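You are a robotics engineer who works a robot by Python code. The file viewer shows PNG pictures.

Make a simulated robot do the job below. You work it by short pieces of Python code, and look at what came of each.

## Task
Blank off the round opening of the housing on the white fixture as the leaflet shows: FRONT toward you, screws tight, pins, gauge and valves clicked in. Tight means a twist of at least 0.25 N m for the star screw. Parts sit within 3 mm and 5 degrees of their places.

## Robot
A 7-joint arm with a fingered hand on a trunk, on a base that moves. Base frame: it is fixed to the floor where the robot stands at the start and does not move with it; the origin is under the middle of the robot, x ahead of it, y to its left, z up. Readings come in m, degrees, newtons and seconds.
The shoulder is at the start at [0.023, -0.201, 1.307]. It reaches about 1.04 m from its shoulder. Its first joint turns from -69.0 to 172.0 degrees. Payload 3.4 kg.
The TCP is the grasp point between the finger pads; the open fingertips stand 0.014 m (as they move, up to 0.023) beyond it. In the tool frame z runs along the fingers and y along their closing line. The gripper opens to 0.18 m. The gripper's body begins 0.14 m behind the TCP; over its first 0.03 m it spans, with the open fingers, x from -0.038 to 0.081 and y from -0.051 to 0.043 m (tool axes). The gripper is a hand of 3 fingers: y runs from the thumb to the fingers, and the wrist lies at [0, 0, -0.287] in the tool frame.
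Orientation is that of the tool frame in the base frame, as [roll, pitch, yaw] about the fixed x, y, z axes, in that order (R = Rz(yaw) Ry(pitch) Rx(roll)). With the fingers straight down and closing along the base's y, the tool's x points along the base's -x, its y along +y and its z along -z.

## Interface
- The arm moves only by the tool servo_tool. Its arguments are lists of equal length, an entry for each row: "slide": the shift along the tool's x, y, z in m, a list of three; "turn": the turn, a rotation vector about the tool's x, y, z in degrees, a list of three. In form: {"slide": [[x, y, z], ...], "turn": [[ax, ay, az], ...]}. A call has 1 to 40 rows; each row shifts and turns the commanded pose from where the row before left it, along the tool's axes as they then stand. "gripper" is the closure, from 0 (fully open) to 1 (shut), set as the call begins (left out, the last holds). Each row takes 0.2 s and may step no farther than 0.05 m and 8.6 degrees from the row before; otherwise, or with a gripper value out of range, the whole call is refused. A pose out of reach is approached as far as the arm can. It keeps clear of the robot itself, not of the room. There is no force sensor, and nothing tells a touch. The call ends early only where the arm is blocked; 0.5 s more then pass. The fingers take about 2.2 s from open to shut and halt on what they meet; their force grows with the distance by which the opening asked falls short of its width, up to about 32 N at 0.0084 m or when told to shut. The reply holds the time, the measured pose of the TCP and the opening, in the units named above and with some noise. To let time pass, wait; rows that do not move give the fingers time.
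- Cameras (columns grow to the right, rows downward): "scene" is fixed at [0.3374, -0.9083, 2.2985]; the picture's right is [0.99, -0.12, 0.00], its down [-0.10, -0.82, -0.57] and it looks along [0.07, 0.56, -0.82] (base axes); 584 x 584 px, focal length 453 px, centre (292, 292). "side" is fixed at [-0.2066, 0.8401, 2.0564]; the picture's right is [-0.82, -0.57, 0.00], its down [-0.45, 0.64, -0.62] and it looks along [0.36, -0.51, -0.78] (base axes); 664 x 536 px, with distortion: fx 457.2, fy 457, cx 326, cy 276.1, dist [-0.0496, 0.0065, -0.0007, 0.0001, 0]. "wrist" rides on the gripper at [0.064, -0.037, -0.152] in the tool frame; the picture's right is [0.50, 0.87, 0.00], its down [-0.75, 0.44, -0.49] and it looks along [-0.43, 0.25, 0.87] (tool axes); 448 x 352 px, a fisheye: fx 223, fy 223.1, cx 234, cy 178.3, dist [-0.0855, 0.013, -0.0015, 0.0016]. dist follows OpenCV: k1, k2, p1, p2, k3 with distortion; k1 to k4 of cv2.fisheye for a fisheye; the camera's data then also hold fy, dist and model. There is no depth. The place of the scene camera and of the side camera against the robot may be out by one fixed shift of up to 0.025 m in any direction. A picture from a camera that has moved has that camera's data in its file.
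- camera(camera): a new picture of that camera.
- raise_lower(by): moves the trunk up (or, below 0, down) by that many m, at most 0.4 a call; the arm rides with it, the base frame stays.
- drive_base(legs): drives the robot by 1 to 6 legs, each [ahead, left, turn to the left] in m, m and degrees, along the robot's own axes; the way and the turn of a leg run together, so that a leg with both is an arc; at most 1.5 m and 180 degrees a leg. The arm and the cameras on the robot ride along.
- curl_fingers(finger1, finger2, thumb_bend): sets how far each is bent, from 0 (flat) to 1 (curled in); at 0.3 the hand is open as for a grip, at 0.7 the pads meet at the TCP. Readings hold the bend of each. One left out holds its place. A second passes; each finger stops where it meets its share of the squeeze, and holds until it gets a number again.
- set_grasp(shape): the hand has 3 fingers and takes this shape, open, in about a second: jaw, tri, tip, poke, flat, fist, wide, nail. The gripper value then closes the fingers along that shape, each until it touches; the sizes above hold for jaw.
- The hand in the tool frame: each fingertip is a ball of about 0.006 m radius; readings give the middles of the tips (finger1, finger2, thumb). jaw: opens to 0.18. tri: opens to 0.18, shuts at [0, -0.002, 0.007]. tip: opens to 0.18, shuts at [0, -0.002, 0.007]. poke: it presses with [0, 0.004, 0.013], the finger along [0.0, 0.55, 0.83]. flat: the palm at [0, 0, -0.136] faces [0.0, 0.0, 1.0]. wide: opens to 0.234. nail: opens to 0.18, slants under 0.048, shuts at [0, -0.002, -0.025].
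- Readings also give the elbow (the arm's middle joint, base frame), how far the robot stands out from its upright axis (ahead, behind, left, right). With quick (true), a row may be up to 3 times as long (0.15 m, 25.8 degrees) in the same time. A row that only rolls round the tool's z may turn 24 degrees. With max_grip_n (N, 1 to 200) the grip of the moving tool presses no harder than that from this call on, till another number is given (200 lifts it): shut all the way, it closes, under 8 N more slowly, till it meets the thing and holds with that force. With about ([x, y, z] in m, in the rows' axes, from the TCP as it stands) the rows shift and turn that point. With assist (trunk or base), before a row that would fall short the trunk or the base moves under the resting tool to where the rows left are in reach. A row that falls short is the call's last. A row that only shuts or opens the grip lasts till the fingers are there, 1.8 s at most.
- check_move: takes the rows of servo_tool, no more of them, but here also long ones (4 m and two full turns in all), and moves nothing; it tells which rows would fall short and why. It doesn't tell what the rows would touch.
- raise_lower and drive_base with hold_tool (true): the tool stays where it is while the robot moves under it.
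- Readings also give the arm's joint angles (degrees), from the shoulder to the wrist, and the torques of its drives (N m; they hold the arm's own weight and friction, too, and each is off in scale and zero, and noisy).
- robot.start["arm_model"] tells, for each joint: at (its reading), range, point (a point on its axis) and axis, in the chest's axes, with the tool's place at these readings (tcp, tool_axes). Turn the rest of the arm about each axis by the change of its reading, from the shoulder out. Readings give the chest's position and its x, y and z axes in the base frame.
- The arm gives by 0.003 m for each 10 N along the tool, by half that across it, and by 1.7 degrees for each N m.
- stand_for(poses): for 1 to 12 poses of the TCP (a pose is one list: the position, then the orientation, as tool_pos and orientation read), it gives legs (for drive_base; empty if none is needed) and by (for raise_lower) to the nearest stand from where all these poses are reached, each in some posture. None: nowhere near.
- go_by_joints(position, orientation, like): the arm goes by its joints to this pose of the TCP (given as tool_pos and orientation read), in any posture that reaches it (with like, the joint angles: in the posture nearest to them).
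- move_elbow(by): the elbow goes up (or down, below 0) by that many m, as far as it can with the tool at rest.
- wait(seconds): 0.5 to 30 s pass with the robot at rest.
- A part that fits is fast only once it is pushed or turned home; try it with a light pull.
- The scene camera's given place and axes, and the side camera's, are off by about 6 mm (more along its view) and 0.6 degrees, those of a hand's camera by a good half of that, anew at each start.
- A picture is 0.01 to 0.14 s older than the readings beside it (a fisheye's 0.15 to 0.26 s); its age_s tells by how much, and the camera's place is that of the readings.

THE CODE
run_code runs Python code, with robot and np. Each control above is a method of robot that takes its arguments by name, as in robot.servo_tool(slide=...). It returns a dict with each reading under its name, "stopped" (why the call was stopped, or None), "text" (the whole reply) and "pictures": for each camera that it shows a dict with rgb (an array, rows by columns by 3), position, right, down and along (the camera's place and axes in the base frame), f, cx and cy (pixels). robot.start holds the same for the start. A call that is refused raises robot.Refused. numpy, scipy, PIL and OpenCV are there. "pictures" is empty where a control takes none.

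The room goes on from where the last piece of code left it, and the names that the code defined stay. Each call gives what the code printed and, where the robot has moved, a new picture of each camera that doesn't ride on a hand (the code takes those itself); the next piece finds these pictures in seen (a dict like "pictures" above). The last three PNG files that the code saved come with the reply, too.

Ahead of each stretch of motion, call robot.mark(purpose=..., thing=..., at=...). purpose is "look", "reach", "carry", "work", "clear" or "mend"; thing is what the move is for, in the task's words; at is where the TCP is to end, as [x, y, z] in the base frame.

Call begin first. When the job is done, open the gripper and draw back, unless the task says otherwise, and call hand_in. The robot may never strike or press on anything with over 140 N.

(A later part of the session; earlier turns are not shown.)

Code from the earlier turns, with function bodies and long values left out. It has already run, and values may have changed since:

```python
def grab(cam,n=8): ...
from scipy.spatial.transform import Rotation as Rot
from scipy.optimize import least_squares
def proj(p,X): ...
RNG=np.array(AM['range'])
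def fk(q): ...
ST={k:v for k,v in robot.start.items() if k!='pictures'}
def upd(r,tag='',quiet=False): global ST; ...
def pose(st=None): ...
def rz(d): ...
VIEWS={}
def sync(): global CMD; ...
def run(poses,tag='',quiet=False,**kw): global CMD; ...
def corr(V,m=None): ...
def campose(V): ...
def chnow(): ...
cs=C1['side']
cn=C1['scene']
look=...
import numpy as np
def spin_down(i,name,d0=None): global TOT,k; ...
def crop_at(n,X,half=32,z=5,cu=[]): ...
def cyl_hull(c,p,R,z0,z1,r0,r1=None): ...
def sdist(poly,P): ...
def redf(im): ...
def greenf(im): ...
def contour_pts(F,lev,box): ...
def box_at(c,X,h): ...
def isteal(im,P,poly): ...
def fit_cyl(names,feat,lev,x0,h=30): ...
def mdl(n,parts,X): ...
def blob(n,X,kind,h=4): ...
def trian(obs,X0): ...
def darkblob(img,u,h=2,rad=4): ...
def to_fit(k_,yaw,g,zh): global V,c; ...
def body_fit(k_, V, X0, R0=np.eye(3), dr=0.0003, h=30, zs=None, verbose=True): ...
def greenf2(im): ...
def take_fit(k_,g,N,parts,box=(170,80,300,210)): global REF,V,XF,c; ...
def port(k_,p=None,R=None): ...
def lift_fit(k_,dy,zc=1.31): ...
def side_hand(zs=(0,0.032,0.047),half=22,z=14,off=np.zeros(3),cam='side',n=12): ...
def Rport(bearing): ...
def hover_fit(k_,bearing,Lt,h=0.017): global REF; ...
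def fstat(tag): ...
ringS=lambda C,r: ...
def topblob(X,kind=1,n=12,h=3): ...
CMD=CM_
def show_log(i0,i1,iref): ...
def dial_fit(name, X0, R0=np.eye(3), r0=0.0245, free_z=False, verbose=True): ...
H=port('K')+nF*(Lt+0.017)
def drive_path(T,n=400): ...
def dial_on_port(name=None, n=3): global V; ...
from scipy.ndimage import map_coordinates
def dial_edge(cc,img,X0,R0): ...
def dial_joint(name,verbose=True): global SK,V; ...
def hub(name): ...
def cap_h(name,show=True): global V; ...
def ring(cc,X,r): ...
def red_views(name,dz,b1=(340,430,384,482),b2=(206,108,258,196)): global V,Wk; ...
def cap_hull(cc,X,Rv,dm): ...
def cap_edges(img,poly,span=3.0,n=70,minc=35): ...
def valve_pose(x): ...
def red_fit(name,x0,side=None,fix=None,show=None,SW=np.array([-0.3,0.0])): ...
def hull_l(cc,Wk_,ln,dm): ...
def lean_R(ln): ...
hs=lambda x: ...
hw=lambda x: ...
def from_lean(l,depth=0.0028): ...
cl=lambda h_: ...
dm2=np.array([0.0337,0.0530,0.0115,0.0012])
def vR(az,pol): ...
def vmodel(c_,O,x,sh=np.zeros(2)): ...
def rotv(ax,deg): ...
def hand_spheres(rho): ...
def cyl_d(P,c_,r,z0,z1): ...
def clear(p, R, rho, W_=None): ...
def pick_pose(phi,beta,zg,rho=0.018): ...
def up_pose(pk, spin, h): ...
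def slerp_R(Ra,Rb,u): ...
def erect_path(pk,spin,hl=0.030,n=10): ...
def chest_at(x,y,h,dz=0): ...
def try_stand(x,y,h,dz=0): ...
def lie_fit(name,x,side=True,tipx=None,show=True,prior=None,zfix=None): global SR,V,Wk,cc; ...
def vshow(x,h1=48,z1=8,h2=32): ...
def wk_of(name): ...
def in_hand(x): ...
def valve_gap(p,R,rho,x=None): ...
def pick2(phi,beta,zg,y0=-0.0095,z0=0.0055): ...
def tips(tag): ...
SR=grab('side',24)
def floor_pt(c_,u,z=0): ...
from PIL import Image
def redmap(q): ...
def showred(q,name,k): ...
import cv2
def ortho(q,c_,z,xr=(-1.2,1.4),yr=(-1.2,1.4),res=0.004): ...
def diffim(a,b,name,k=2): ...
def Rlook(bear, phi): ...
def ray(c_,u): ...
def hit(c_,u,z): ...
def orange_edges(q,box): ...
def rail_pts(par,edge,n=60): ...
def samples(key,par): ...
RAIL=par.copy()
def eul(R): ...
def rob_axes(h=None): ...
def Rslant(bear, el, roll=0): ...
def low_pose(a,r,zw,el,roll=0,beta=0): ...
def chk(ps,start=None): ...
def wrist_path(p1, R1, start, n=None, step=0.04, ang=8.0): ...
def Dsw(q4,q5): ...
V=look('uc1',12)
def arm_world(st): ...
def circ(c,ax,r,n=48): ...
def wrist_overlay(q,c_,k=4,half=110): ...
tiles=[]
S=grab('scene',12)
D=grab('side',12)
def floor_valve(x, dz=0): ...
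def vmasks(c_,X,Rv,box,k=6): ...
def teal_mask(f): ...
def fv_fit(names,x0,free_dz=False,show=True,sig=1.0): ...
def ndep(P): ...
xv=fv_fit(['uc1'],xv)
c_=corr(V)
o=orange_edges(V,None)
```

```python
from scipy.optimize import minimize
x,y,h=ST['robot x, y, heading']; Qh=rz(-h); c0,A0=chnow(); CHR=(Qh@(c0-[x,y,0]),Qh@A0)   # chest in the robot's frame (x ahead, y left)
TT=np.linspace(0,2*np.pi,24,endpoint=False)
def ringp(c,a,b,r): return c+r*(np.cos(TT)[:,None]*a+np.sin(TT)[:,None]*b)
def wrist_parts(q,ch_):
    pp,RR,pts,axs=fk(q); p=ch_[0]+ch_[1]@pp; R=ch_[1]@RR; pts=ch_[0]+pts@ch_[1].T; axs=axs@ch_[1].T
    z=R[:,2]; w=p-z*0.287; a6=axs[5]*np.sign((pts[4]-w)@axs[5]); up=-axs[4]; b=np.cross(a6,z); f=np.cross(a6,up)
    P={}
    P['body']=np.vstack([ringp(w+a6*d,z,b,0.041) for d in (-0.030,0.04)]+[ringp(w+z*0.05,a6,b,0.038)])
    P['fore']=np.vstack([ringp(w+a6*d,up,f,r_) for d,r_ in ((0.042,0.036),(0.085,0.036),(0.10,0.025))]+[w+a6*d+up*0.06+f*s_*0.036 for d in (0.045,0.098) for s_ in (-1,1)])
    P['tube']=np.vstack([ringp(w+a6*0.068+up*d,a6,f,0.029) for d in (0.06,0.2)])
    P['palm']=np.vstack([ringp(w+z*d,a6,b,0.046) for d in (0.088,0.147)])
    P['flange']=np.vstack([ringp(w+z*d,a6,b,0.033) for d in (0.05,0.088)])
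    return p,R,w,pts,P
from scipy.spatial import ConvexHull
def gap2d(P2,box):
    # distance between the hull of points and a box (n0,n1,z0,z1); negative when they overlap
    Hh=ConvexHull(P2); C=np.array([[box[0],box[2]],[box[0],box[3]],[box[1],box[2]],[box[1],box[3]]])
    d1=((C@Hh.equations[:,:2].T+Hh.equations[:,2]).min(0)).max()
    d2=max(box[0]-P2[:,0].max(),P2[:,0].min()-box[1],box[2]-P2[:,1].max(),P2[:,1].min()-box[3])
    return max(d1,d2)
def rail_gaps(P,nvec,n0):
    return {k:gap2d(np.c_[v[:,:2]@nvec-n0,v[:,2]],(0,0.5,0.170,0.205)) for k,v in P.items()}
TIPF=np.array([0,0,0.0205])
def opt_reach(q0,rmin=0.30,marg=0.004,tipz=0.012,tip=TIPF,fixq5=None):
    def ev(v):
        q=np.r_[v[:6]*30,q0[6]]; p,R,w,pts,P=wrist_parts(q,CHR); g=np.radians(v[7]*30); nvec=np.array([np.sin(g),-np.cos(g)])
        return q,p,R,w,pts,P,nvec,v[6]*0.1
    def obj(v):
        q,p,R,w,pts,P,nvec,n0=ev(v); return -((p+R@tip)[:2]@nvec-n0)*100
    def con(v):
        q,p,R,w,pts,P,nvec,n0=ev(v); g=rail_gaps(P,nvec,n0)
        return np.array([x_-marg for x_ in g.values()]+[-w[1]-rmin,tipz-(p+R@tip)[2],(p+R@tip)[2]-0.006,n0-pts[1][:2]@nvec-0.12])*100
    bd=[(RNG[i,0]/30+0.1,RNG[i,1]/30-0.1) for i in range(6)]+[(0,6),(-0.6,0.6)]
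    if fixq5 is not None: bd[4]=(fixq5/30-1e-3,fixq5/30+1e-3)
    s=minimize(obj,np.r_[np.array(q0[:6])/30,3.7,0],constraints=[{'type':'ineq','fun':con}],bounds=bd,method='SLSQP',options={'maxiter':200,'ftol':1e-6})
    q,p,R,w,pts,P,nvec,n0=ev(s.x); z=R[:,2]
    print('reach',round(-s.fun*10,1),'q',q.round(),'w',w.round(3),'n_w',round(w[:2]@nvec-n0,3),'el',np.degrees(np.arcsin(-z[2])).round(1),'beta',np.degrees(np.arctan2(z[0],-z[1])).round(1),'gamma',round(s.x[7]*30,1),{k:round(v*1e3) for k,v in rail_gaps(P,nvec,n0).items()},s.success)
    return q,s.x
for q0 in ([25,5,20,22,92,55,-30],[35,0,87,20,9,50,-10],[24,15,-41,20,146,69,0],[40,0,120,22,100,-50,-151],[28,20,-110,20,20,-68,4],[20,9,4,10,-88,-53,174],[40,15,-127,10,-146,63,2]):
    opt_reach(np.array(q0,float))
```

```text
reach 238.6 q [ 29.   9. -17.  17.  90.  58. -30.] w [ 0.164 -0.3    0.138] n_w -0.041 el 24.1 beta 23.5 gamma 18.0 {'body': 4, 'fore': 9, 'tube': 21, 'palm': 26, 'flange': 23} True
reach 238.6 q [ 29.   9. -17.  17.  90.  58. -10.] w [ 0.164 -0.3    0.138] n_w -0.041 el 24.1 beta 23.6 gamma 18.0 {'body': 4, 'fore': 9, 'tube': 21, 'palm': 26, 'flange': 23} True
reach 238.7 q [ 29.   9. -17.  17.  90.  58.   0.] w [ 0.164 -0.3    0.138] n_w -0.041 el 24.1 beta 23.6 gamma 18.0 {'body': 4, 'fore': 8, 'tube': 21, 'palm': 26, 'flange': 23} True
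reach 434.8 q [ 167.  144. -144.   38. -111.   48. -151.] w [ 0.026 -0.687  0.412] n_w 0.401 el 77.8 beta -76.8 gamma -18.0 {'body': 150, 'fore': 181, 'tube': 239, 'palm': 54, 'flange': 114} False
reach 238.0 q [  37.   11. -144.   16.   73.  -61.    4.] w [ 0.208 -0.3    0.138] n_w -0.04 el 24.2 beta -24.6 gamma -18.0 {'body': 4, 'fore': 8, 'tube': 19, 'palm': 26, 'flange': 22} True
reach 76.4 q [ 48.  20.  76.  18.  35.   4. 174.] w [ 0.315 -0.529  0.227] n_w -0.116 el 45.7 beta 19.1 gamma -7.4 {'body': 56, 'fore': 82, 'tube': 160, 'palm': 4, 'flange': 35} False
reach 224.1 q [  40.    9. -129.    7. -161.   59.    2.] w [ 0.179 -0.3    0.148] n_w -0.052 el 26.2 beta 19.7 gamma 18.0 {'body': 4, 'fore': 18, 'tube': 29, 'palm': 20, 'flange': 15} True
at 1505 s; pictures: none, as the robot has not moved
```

```python
robot.mark(purpose='mend',thing='fallen red valve',at=list(map(float,ST['tool_pos'])))
upd(robot.curl_fingers(finger1=0.05,finger2=0.22),'spread')
V=look('uc2',8); tp=np.array(ST['fingertips']); print(tp,ST['bend'],np.linalg.norm(tp+[0,0,0.287],axis=1))
Image.fromarray((255*(V['f32']/255)**0.7).astype(np.uint8)).resize((1344,1056),Image.LANCZOS).save('w.png')
S=grab('scene',12); D=grab('side',12); S['st']=dict(ST); D['st']=dict(ST)
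Image.fromarray(np.hstack([cv2.resize(S['rgb'][370:460,230:340],None,fx=8,fy=8,interpolation=cv2.INTER_CUBIC),cv2.resize(D['rgb'][280:370,300:410],None,fx=8,fy=8,interpolation=cv2.INTER_CUBIC)])).save('s.png')
```

```text
[spread] t=1507.0 stop=None pos=[0.5032, -0.1509, 0.1447] ori=[116.1, 0.1, 94.4] w=0.066 base=[-0.1132, -0.3826, 94.3]
    q=[2.3, -2.4, 35.9, 84.4, 113.1, 41.3, -70.4] tau=[-6.65, 2.45, 1.2, 6.67, -0.74, 0.25, 0.26] chestz=0.8936
    tips=[[0.0423, 0.0249, 0.0223], [-0.0315, 0.0191, 0.0212], [0.0005, 0.079, -0.0198]] bend=[0.49, 0.54, 0.0]
[[ 0.054   0.0306  0.0205]
 [-0.0423  0.0238  0.019 ]
 [ 0.0005  0.079  -0.0198]] [0.44, 0.5, 0.0] [0.3137 0.3098 0.2786]
at 1508 s; pictures: scene, side, w.png, s.png
```

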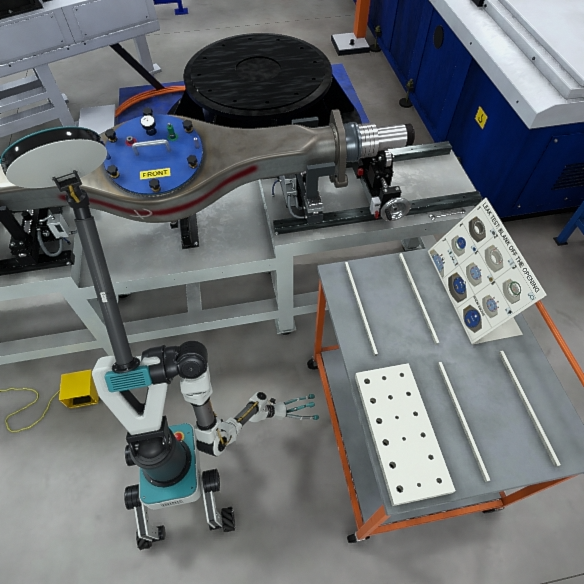

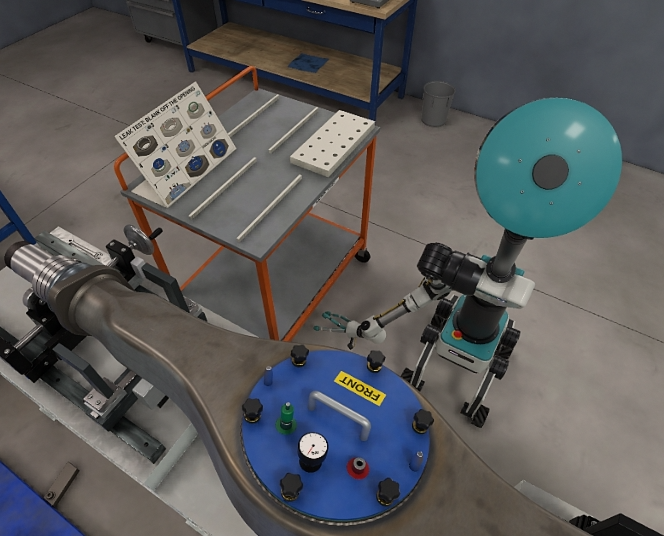

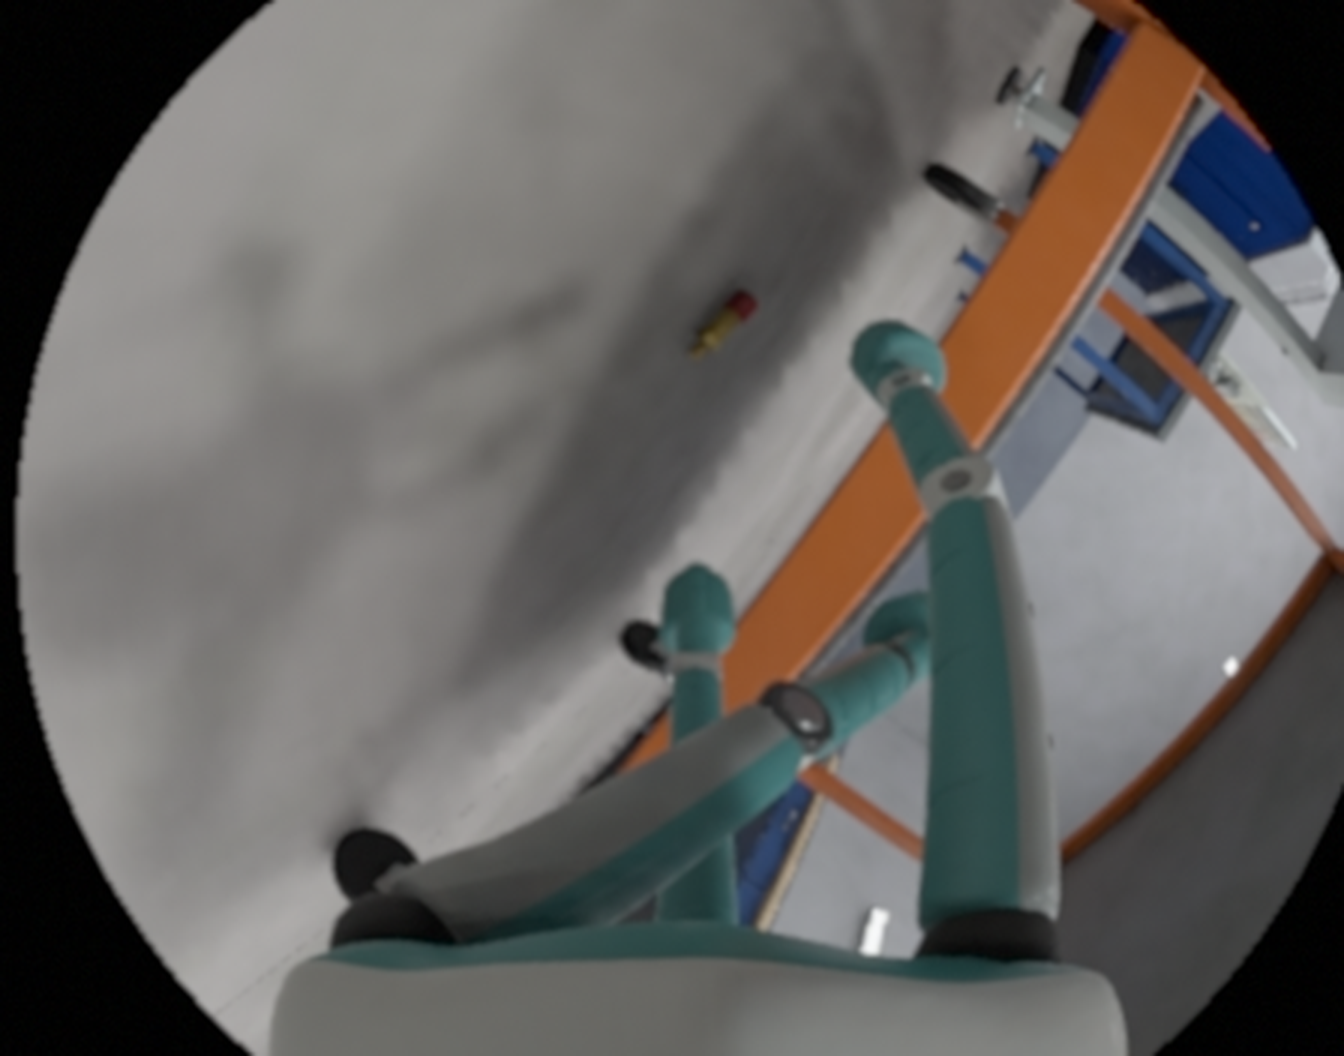

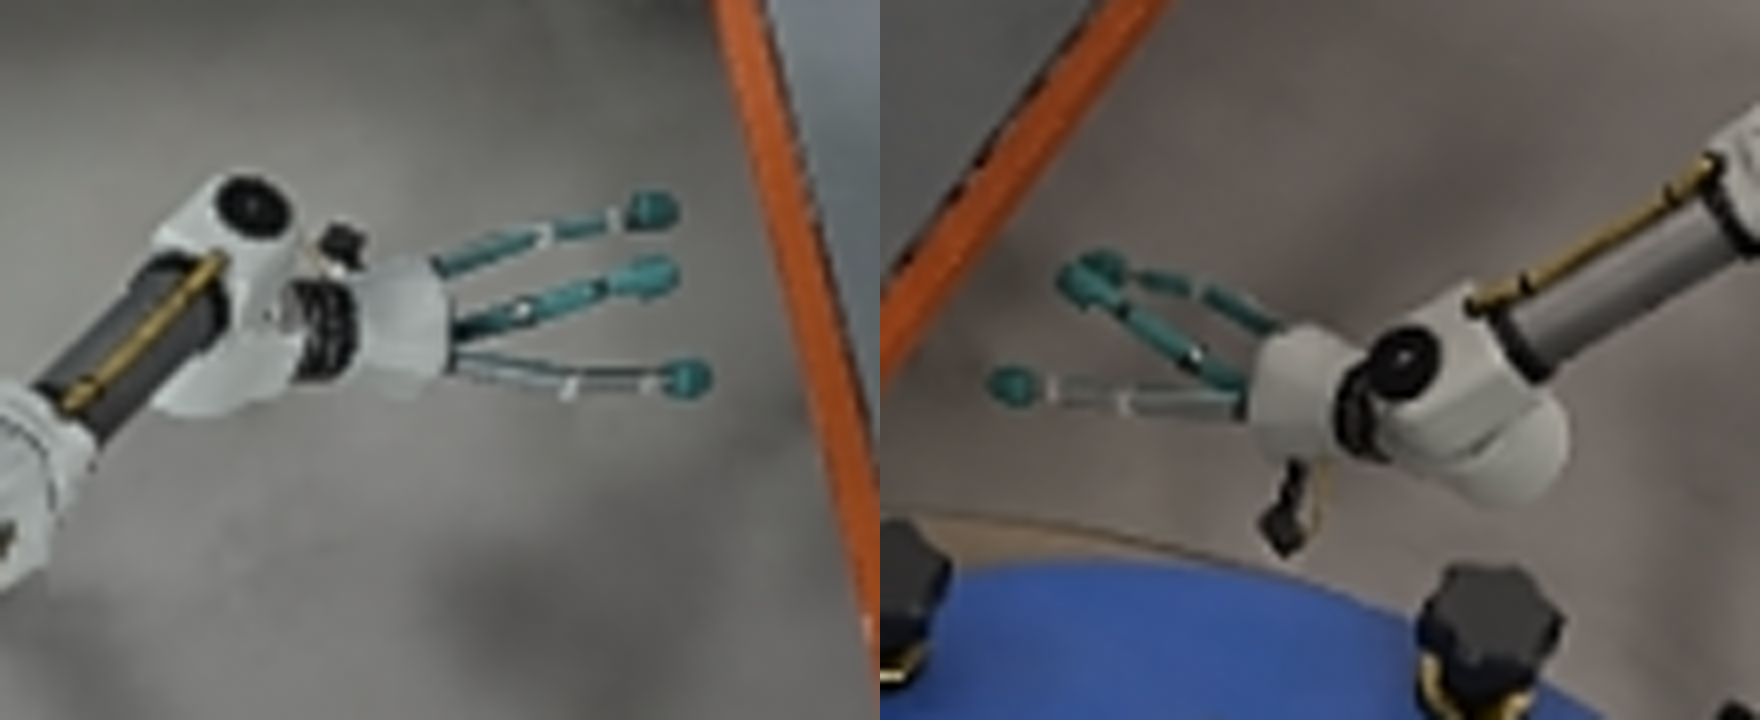

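```python
r=robot.camera(camera='wrist'); print(r['text'])
upd(robot.wait(seconds=0.5),'wait')
Image.fromarray(grab('wrist',4)['rgb']).resize((896,704),Image.LANCZOS).save('w.png')
```

```text
taken
[wait] t=1508.0 stop=None pos=[0.5029, -0.1511, 0.1445] ori=[116.1, 0.1, 94.4] w=0.0697 base=[-0.1132, -0.3827, 94.3]
    q=[2.3, -2.4, 35.9, 84.4, 113.1, 41.3, -70.4] tau=[-6.05, 2.6, 1.26, 7.02, -0.68, 0.3, 0.23] chestz=0.8936
    tips=[[0.061, 0.0346, 0.0195], [-0.0534, 0.0309, 0.0191], [0.0005, 0.079, -0.0198]] bend=[0.41, 0.44, 0.0]
at 1508 s; pictures: scene, side, w.png
```

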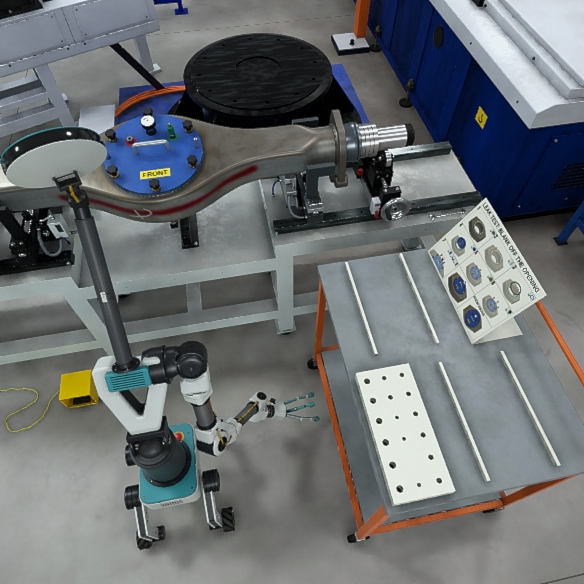

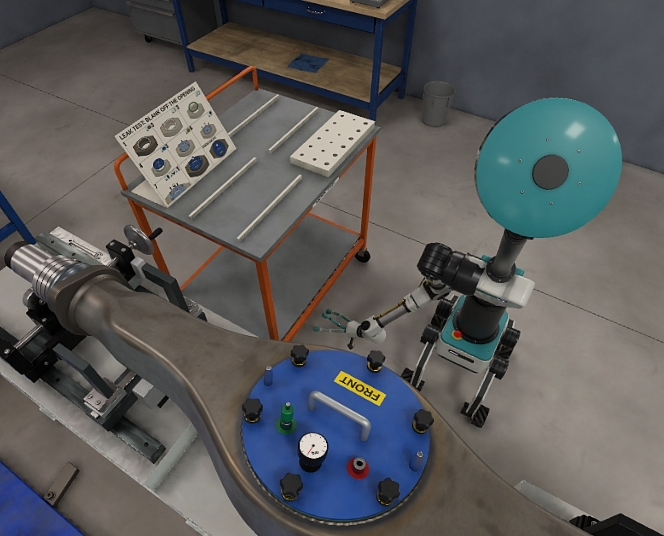

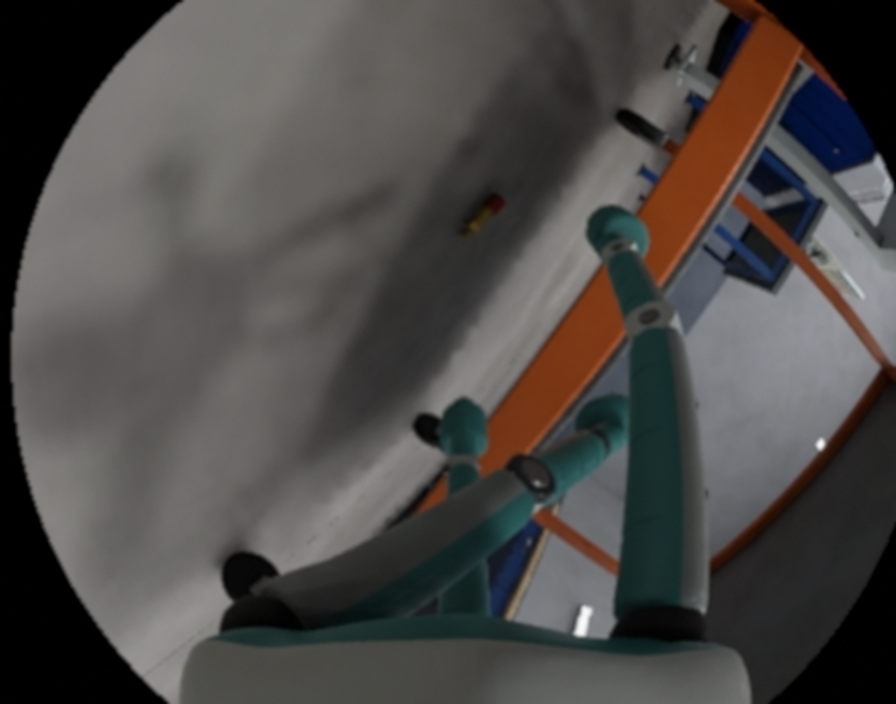

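```python
for k in range(3):
    upd(robot.wait(seconds=0.7),'wait',True); tp=np.array(ST['fingertips']); print(ST['time_s'],tp.tolist(),ST['bend'],np.linalg.norm(tp+[0,0,0.287],axis=1).round(4))
    if k and np.abs(tp-tp0).max()<0.001: break
    tp0=tp
```

```text
1508.7 [[0.0734, 0.043, 0.014], [-0.0684, 0.04, 0.0148], [0.0005, 0.079, -0.0198]] [0.34, 0.37, 0.0] [0.3128 0.312  0.2786]
1509.4 [[0.0879, 0.051, 0.0071], [-0.0797, 0.0453, 0.0115], [0.0005, 0.079, -0.0198]] [0.26, 0.32, 0.0] [0.3112 0.3123 0.2786]
1510.1 [[0.1037, 0.0596, -0.0027], [-0.089, 0.0513, 0.0043], [0.0005, 0.079, -0.0198]] [0.14, 0.26, 0.0] [0.3084 0.3089 0.2786]
at 1510 s; pictures: scene, side
```

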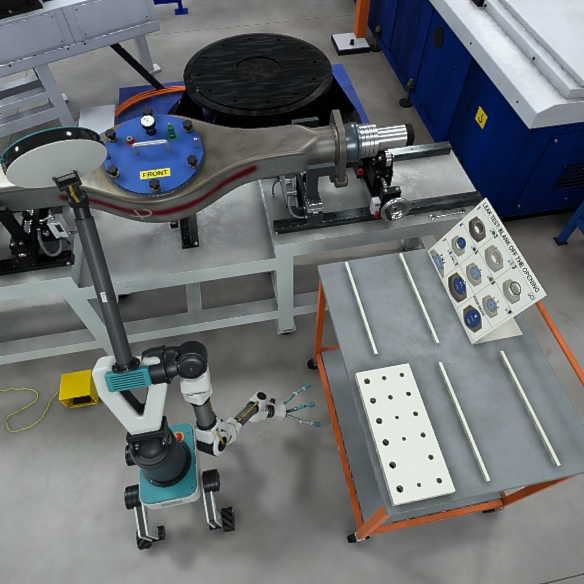

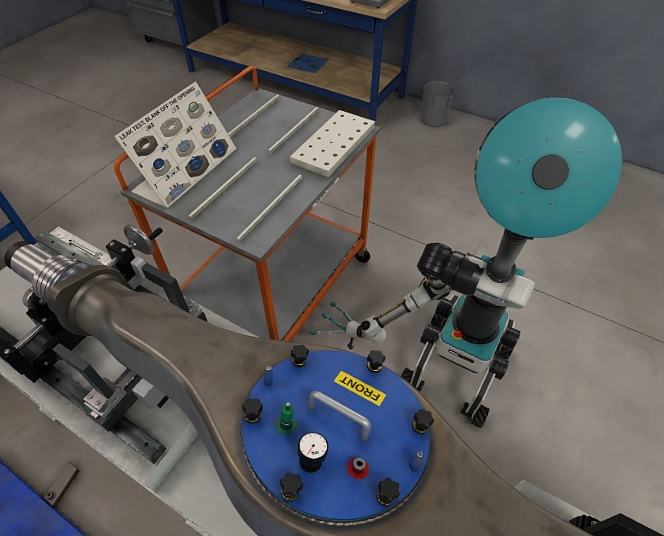

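```python
TIP2=np.array([-0.0831,0.048,0.007]); TIP1=np.array([0.112,0.065,-0.009])
def floor_gaps(p,R,P):
    return {'cam':(p+R@[0.066,-0.038,-0.157])[2]-0.02,'palm':P['palm'][:,2].min(),'f1':(p+R@TIP1)[2]-0.011,'thumb':(p+R@[0,-0.025,-0.13])[2]-0.013}
def opt2(q0,rmin=0.30,marg=0.004,tipz=0.014,tip=TIP2,gam=(-0.6,0.6),fm=0.008,verbose=True,Dmax=0.754):
    def ev(v):
        q=v[:7]*30; p,R,w,pts,P=wrist_parts(q,CHR); g=np.radians(v[8]*30); return q,p,R,w,pts,P,np.array([np.sin(g),-np.cos(g)]),v[7]*0.1
    def obj(v):
        q,p,R,w,pts,P,nvec,n0=ev(v); return -((p+R@tip)[:2]@nvec-n0)*100
    def con(v):
        q,p,R,w,pts,P,nvec,n0=ev(v); g=rail_gaps(P,nvec,n0); f=floor_gaps(p,R,P)
        return np.array([x_-marg for x_ in g.values()]+[x_-fm for x_ in f.values()]+[-w[1]-rmin,tipz-(p+R@tip)[2],(p+R@tip)[2]-tipz+0.001,n0-pts[1][:2]@nvec-0.115,Dmax-np.linalg.norm(w-pts[1])])*100
    bd=[(RNG[i,0]/30+0.1,RNG[i,1]/30-0.1) for i in range(7)]+[(0,6),gam]
    s=minimize(obj,np.r_[np.array(q0)/30,3.4,0],constraints=[{'type':'ineq','fun':con}],bounds=bd,method='SLSQP',options={'maxiter':300,'ftol':1e-6})
    q,p,R,w,pts,P,nvec,n0=ev(s.x); z=R[:,2]; be=np.degrees(np.arctan2(z[0],-z[1])); el=np.degrees(np.arcsin(-z[2])); ro=Rot.from_matrix(Rslant(be-90,el).T@R).as_rotvec(degrees=True)[2]
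    if verbose: print('reach',round(-s.fun*10,1),'q',q.round(),'w',w.round(3),'n_w',round(w[:2]@nvec-n0,3),'el',el.round(1),'beta',be.round(1),'roll',ro.round(1),'gamma',round(s.x[8]*30,1),'\n   ',{k:round(v*1e3) for k,v in rail_gaps(P,nvec,n0).items()},{k:round(v*1e3) for k,v in floor_gaps(p,R,P).items()},s.success)
    return q,s.x
for rmin in (0.32,0.30,0.28):
    for gam in ((-0.01,0.01),(-0.6,0.6)):
        opt2([29,9,-17,17,90,58,-30],rmin,gam=gam)
sync()
for r in (0.26,0.28,0.29,0.30,0.31,0.32):
    zw=0.8835-np.sqrt(0.752**2-(r-0.2)**2-0.02**2)
    p1,R1=low_pose(0.19,0.36,0.20,26,0,10); p,R=low_pose(0.18,r,zw,28,0,15)
    ps=wrist_path(p1,R1,CMD); ps+=wrist_path(p,R,ps[-1],step=0.01)
    print(r,round(zw,4),len(ps),chk(ps)[:260])
```

```text
reach 246.3 q [ 31.  10.  -8.  15.  89.  44. -18.] w [ 0.174 -0.32   0.141] n_w -0.035 el 36.0 beta 19.1 roll -5.8 gamma 0.3 
    {'body': 4, 'fore': 11, 'tube': 28, 'palm': 43, 'flange': 31} {'cam': 9, 'palm': 18, 'f1': 10, 'thumb': 16} True
reach 246.7 q [ 31.   9. -11.  15.  77.  43. -17.] w [ 0.185 -0.32   0.141] n_w -0.035 el 36.1 beta 33.0 roll -6.5 gamma 16.7 
    {'body': 4, 'fore': 10, 'tube': 28, 'palm': 44, 'flange': 32} {'cam': 8, 'palm': 17, 'f1': 8, 'thumb': 16} True
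reach 251.2 q [ 31.   9. -14.  15.  93.  48. -12.] w [ 0.175 -0.3    0.138] n_w -0.032 el 33.9 beta 19.8 roll -0.1 gamma 0.3 
    {'body': 4, 'fore': 8, 'tube': 23, 'palm': 43, 'flange': 33} {'cam': 14, 'palm': 18, 'f1': 26, 'thumb': 17} True
reach 251.7 q [ 32.   8. -19.  15.  83.  46. -15.] w [ 0.184 -0.3    0.138] n_w -0.032 el 35.0 beta 34.7 roll -4.6 gamma 18.0 
    {'body': 4, 'fore': 7, 'tube': 22, 'palm': 45, 'flange': 34} {'cam': 8, 'palm': 16, 'f1': 13, 'thumb': 14} True
reach 255.6 q [ 31.   7. -12.  15.  90.  51.  -5.] w [ 0.175 -0.28   0.135] n_w -0.029 el 31.4 beta 20.8 roll 7.1 gamma 0.3 
    {'body': 4, 'fore': 6, 'tube': 20, 'palm': 41, 'flange': 33} {'cam': 22, 'palm': 20, 'f1': 46, 'thumb': 19} True
reach 255.9 q [ 32.   7. -24.  15.  89.  51.  -7.] w [ 0.185 -0.28   0.135] n_w -0.029 el 32.0 beta 32.5 roll 4.8 gamma 13.3 
    {'body': 4, 'fore': 5, 'tube': 19, 'palm': 42, 'flange': 33} {'cam': 19, 'palm': 18, 'f1': 40, 'thumb': 18} True
0.26 0.1342 19 every row is in reach
0.28 0.136 17 every row is in reach
0.29 0.1372 16 every row is in reach
0.3 0.1384 16 every row is in reach
0.31 0.1399 15 every row is in reach
0.32 0.1414 14 every row is in reach
at 1510 s; pictures: scene, side
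```

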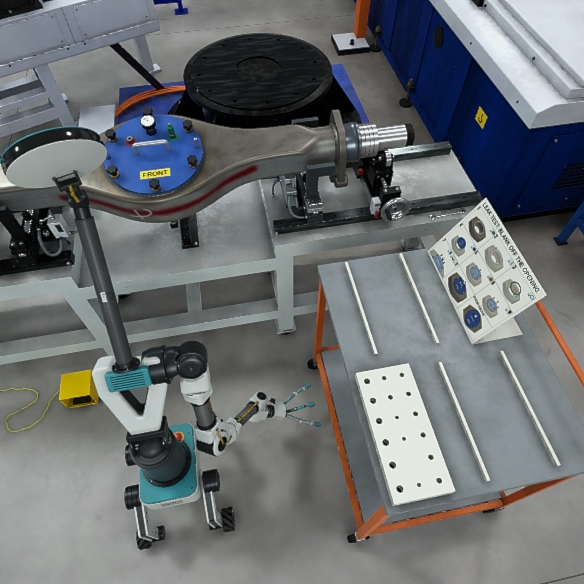

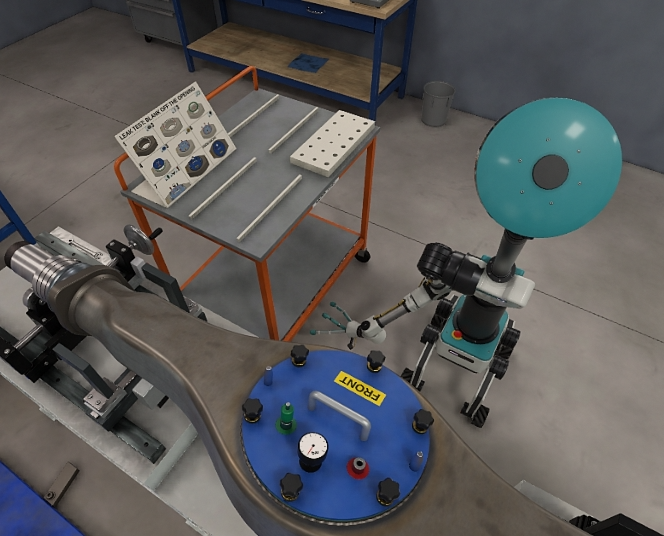

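```python
def tri2(pairs,X0):
    s=least_squares(lambda X:np.concatenate([proj(c_,X[None])[0]-np.array(u) for c_,u in pairs]),X0); return s.x,np.abs(s.fun).max()
for us,ud,X0 in (((317.6,265.6),(260.8,258.2),[0.55,0.14,0.9]),((390,515.5),(380,127.6),[0.62,-0.7,0.9])):
    X,e=tri2([(cn,us),(cs,ud)],np.array(X0)); print(X.round(3),round(e,1),'n',ndep(X).round(3))
S=grab('scene',12); D=grab('side',12); S['st']=dict(ST); D['st']=dict(ST)
pp,RR,pts,axs=arm_world(ST)
def ovl(q,c_,box,k,lines):
    im=cv2.resize(q['rgb'][box[1]:box[3],box[0]:box[2]],None,fx=k,fy=k,interpolation=cv2.INTER_CUBIC)
    for P,col in lines: cv2.polylines(im,[((proj(c_,P)-box[:2]+0.5)*k).round().astype(np.int32)],False,col,1,cv2.LINE_AA)
    return im
L=[(circ(pts[1]+axs[1]*d,axs[1],0.065),(255,255,0)) for d in (-0.05,0,0.05)]+[(circ(pts[2]+axs[2]*d,axs[2],0.06),(255,0,0)) for d in (-0.03,0.03)]
Image.fromarray(np.hstack([ovl(S,cn,(130,320,250,440),7,L),ovl(D,cs,(390,215,510,335),7,L)])).save('s.png')
```

```text
[0.561 0.157 0.894] 0.4 n -0.013
[ 0.632 -0.741  0.89 ] 1.2 n -0.007
at 1510 s; pictures: s.png
```

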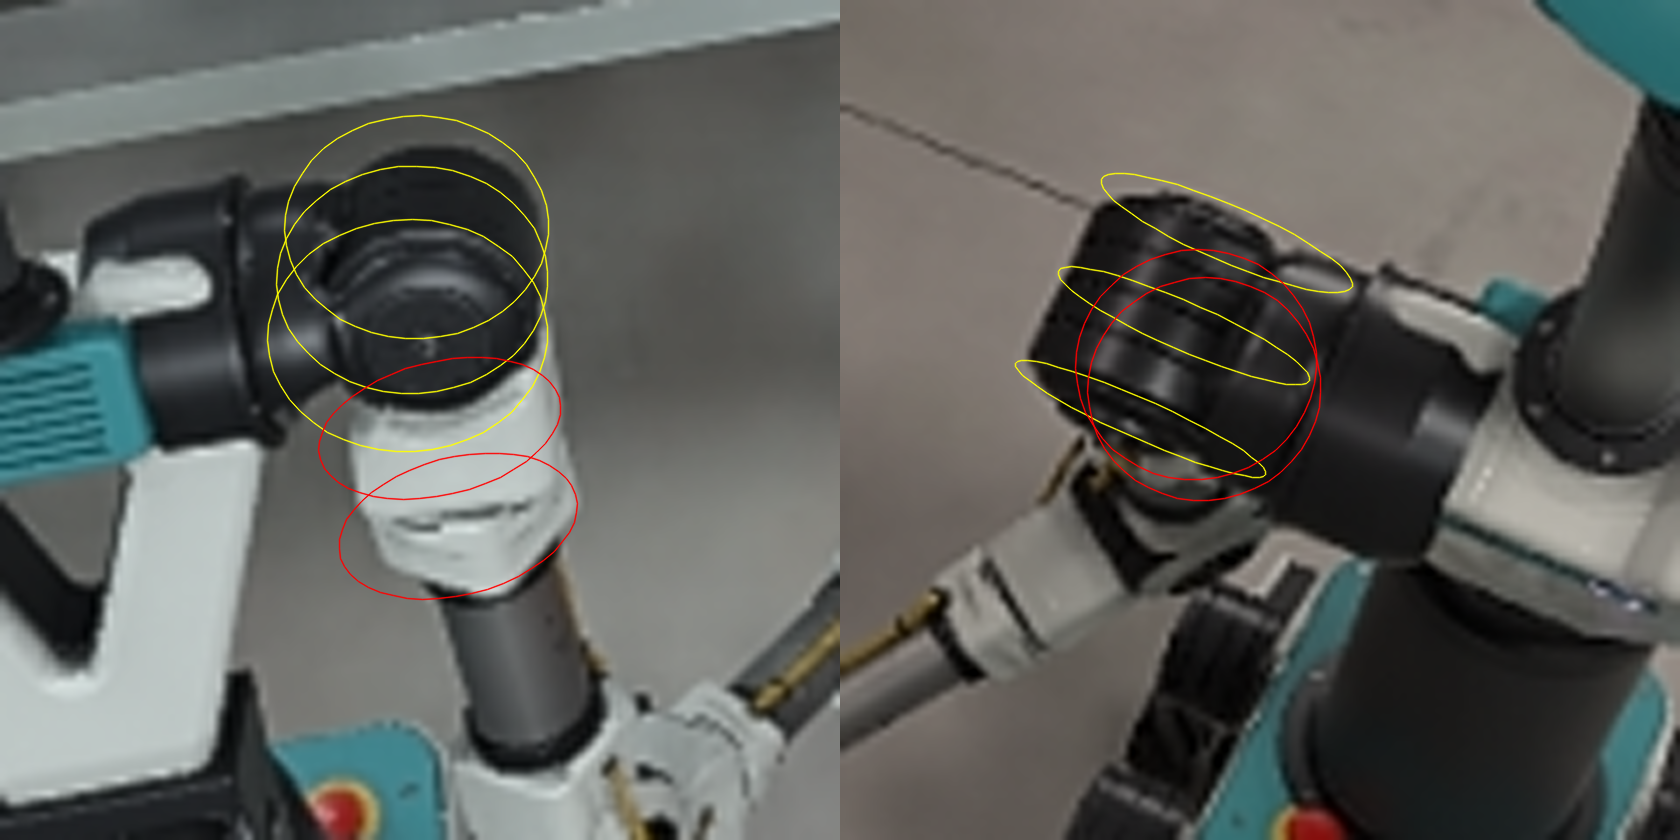

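```python
def zw_for(a,r,D=0.7525): return 0.8835-np.sqrt(D**2-(r-0.1996)**2-(a-0.1895)**2)
def rake_pose(a,r,tipz,beta=20,roll=4,tip=None,D=0.7525):
    tip=np.array(ST['fingertips'][1]) if tip is None else tip; zw=zw_for(a,r,D)
    from scipy.optimize import brentq
    def f(el):
        p,R=low_pose(a,r,zw,el,roll,beta); return (p+R@tip)[2]-tipz
    el=brentq(f,5,55); return low_pose(a,r,zw,el,roll,beta)
def ustat(tag=''):
    p,R=pose(); tp=p+np.array(ST['fingertips'])@R.T; _,_,w,pts,P=wrist_parts(np.array(ST['joint angles']),chnow()); al=np.radians(RAIL[1]); nv=np.array([np.cos(al),np.sin(al)])
    w2=p-R[:,2]*0.287; P={k:v+(w2-w) for k,v in P.items()}
    print(tag,'f2',tp[1].round(4),'n',round(ndep(tp[1])*1e3,1),'f1 z',tp[0][2].round(3),'thumb z',tp[2][2].round(3),'wrist',w2.round(4),'n_w',round(ndep(w2)*1e3,1),'cmd err',((p-CMD[0])*1e3).round(1),np.degrees(Rot.from_matrix(R@CMD[1].T).as_rotvec()).round(1))
    print('    rail',{k:round(v*1e3) for k,v in rail_gaps(P,nv,nv@[RAIL[0],-0.13]).items()},'floor',{k:round(v*1e3) for k,v in floor_gaps(p,R,P).items()},'q',np.round(ST['joint angles']).tolist(),'tau',ST['joint torques'],'f2 tool',ST['fingertips'][1])
    return tp
sync(); pE,RE=rake_pose(0.18,0.28,0.036,tip=np.array([-0.093,0.054,0.001]))
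p1,R1=low_pose(0.185,0.33,0.19,27,2,10)
ps=wrist_path(p1,R1,CMD,step=0.035); ps+=wrist_path(pE,RE,ps[-1],step=0.02)
print(len(ps),chk(ps))
robot.mark(purpose='mend',thing='fallen red valve',at=list(map(float,pE)))
run(ps,'rake posture',quiet=True); C0=CMD
V=look('uc3',10); CMD=C0; ustat('rake'); xv=fv_fit(['uc3'],xv,show=False)
Image.fromarray((255*(V['f32']/255)**0.7).astype(np.uint8)).resize((1344,1056),Image.LANCZOS).save('w.png')
```

```text
12 every row is in reach
rake f2 [ 0.4459 -0.1569  0.0351] n -150.6 f1 z 0.064 thumb z 0.073 wrist [ 0.1544 -0.1813  0.1352] n_w -443.2 cmd err [ 2.2  0.4 -0.1] [-0.2 -0.1 -0. ]
    rail {'body': 380, 'fore': 414, 'tube': 433, 'palm': 304, 'flange': 356} floor {'cam': 22, 'palm': 24, 'f1': 51, 'thumb': 24} q [24.0, 4.0, 10.0, 31.0, 75.0, 48.0, -19.0] tau [-1.59, 1.55, -0.9, 2.43, -0.64, 0.77, 0.22] f2 tool [-0.0937, 0.0538, 0.0027]
['uc3'] shoulder [ 0.8636 -0.161   0.0093] az 61.6 n: tip,hex,cap [258.7, 267.8, 288.7] cost 0.3722
at 1514 s; pictures: scene, side, w.png
```

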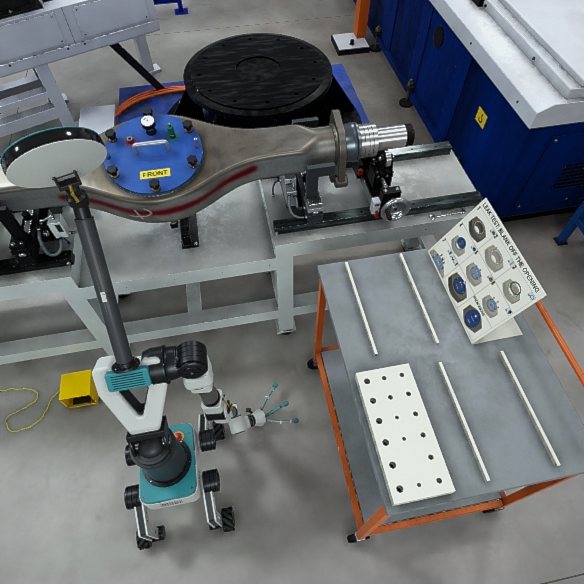

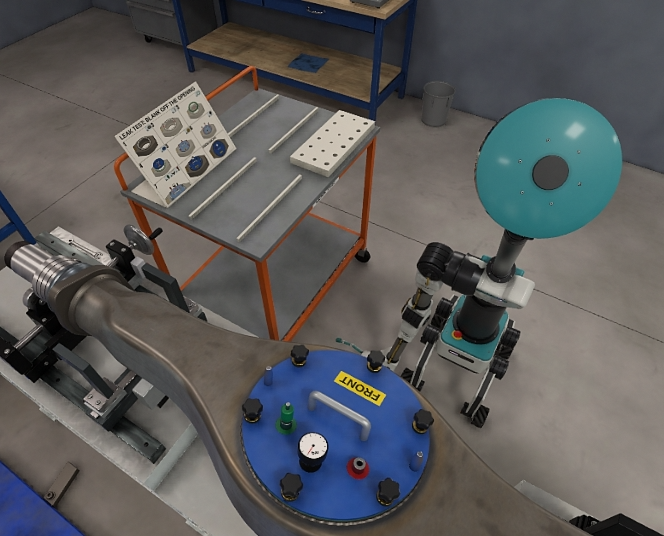

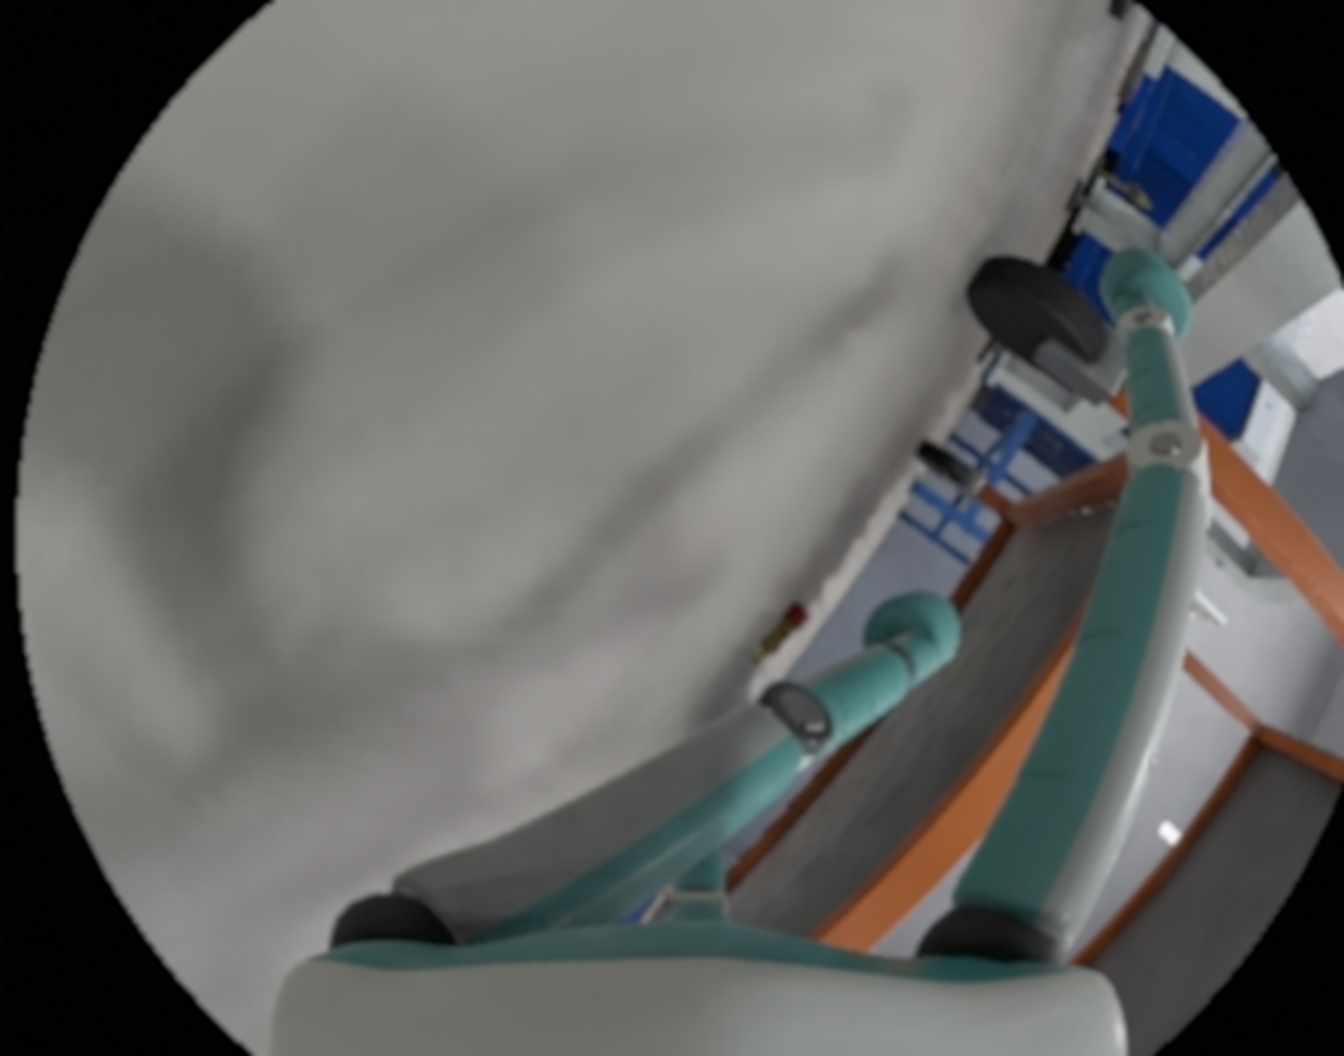

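```python
xv=np.array([0.8407,-0.1595,np.radians(63.6)])
robot.mark(purpose='mend',thing='fallen red valve',at=[0.73,-0.085,0.0])
def drive_rel(ahead,left,tag='drive',turn=0.0):
    global CMD
    x0,y0,h0=ST['robot x, y, heading']; C0=CMD
    upd(robot.drive_base(legs=[[float(ahead),float(left),float(turn)]]),tag,True); x1,y1,h1=ST['robot x, y, heading']; print(tag,'stopped',ST['stopped'],'base',ST['robot x, y, heading'])
    Q=rz(h1-h0); CMD=(np.array([x1,y1,0])+Q@(C0[0]-[x0,y0,0]),Q@C0[1])
def lookc(name,n=10,w=0.5):
    global CMD
    C0=CMD; V=look(name,n,w); CMD=C0; return V
A_,Rr_=rob_axes(); robot.mark(purpose='mend',thing='fallen red valve',at=list(map(float,CMD[0]-0.042*A_+0.32*Rr_)))
drive_rel(-0.042,-0.32,'in')
V=lookc('uc4',12); ustat('in'); REF=dict(ST)
Image.fromarray((255*(V['f32']/255)**0.6).astype(np.uint8)).resize((1344,1056),Image.LANCZOS).save('w.png')
print(proj(corr(V),floor_valve(xv)[0]+floor_valve(xv)[1][:,2]*np.array([[-0.013],[0.043]]))*3)
```

```text
in stopped None base [0.2053, -0.4033, 94.7]
in f2 [ 0.7685 -0.172   0.035 ] n 170.0 f1 z 0.064 thumb z 0.073 wrist [ 0.4771 -0.1981  0.1352] n_w -122.5 cmd err [ 7.9  2.2 -0.1] [-0.1 -0.  -0.1]
    rail {'body': 65, 'fore': 95, 'tube': 112, 'palm': 46, 'flange': 59} floor {'cam': 23, 'palm': 24, 'f1': 52, 'thumb': 24} q [24.0, 4.0, 10.0, 31.0, 75.0, 48.0, -19.0] tau [-1.08, 2.24, -1.02, 2.21, -0.58, 0.68, 0.28] f2 tool [-0.0937, 0.0538, 0.0027]
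[[684.9532 684.2574]
 [760.6133 601.85  ]]
at 1517 s; pictures: scene, side, w.png
```

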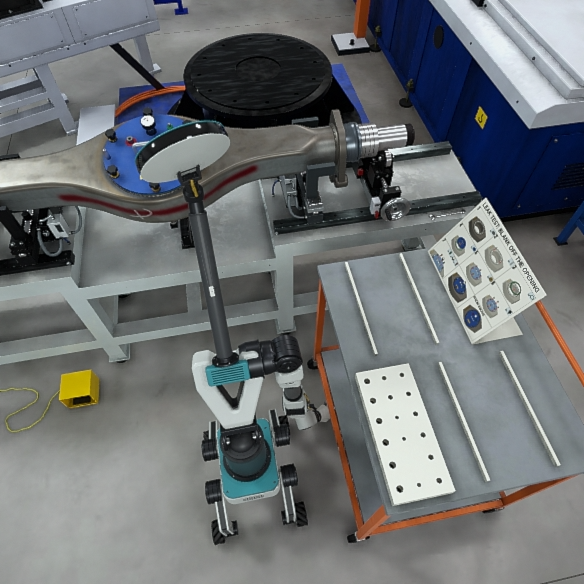

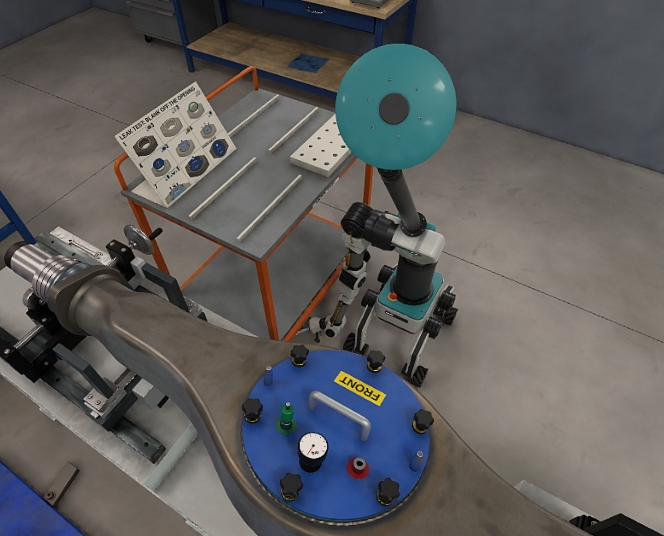

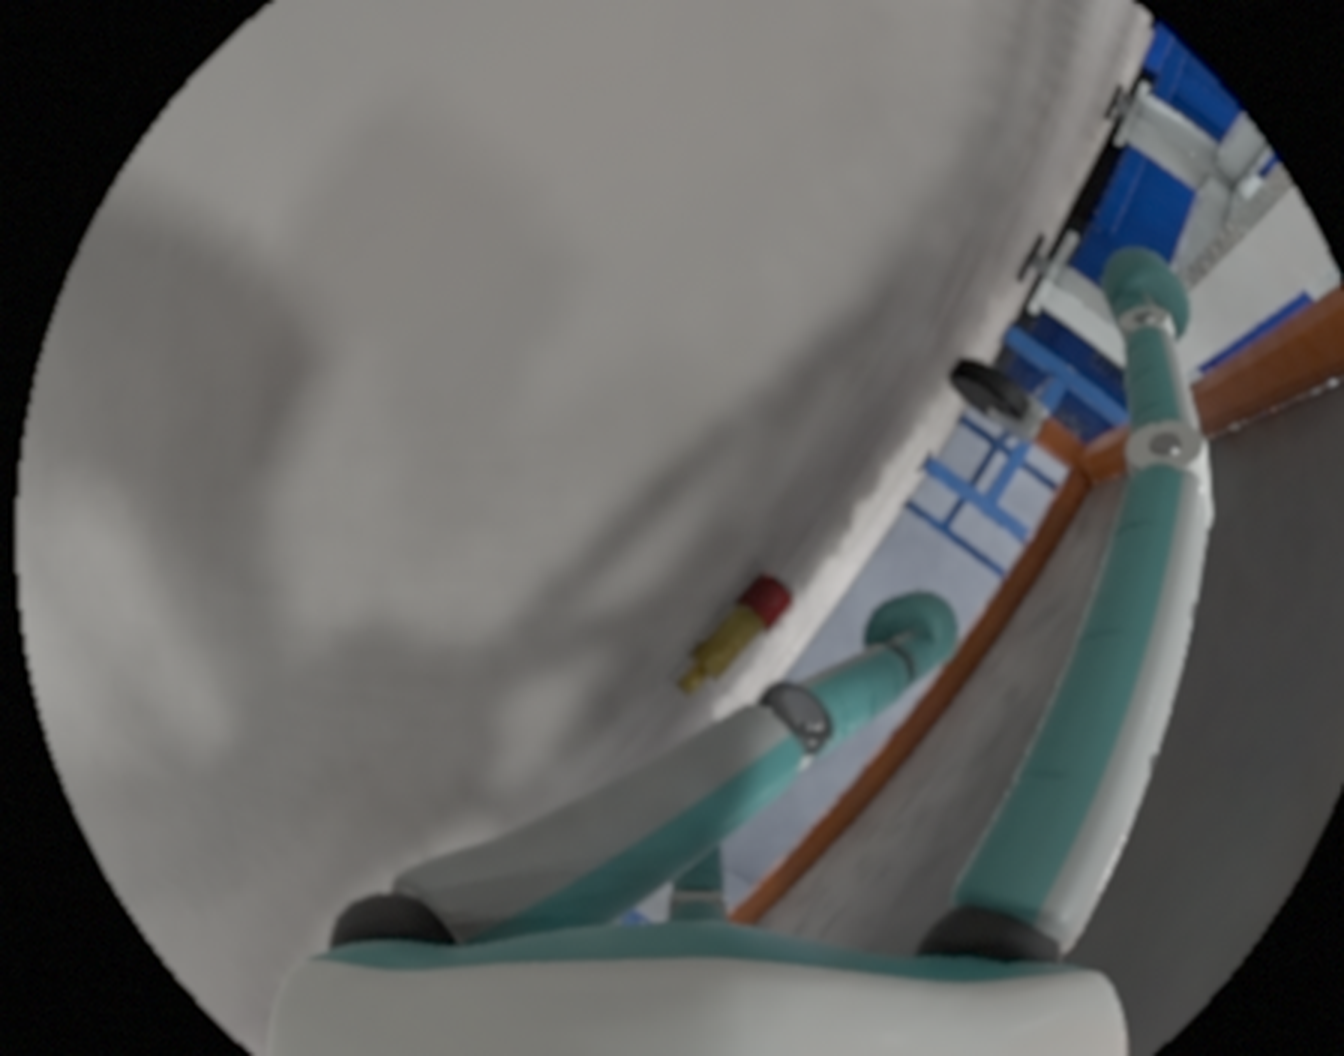

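```python
print(ST['robot x, y, heading'],campose(V)[0],ST['tool_pos'])
CMD=campose(V)
fv_fit(['uc4'],xv,False,False); fv_fit(['uc1','uc4'],xv,True,False); xv2=fv_fit(['uc1','uc4','srch4'],xv,True,True)
# rail's lower back/front edge seen from below in uc3
c_=corr(VIEWS['uc3']); o=orange_edges(VIEWS['uc3'],None)
im=cv2.resize((255*(VIEWS['uc3']['f32']/255)**0.6).astype(np.uint8),None,fx=3,fy=3,interpolation=cv2.INTER_CUBIC)
for e,col in (('fb',(0,255,0)),('ft',(0,255,255)),('bb',(255,0,255))):
    for u in proj(c_,rail_pts([RAIL[0],RAIL[1],0.170,0.205,0.035],e)): cv2.circle(im,(int(u[0]*3+1.5),int(u[1]*3+1.5)),2,col,-1)
Image.fromarray(im[350:1000,700:1344]).resize((1288,1300)).save('w.png')
```

```text
[0.2068, -0.3983, 94.4] [ 0.7045 -0.0946 -0.0056] [0.705, -0.0942, -0.005]
['uc4'] shoulder [ 0.8474 -0.16    0.0093] az 64.4 n: tip,hex,cap [243.1, 251.5, 270.8] cost 0.917
['uc1', 'uc4'] shoulder [ 0.8461 -0.1598  0.0092] az 63.8 n: tip,hex,cap [241.7, 250.3, 269.9] cost 0.9904
['uc1', 'uc4', 'srch4'] shoulder [ 0.8449 -0.1598  0.0093] az 63.9 n: tip,hex,cap [240.5, 249.1, 268.6] cost 1.0416
at 1517 s; pictures: v.png, w.png
```

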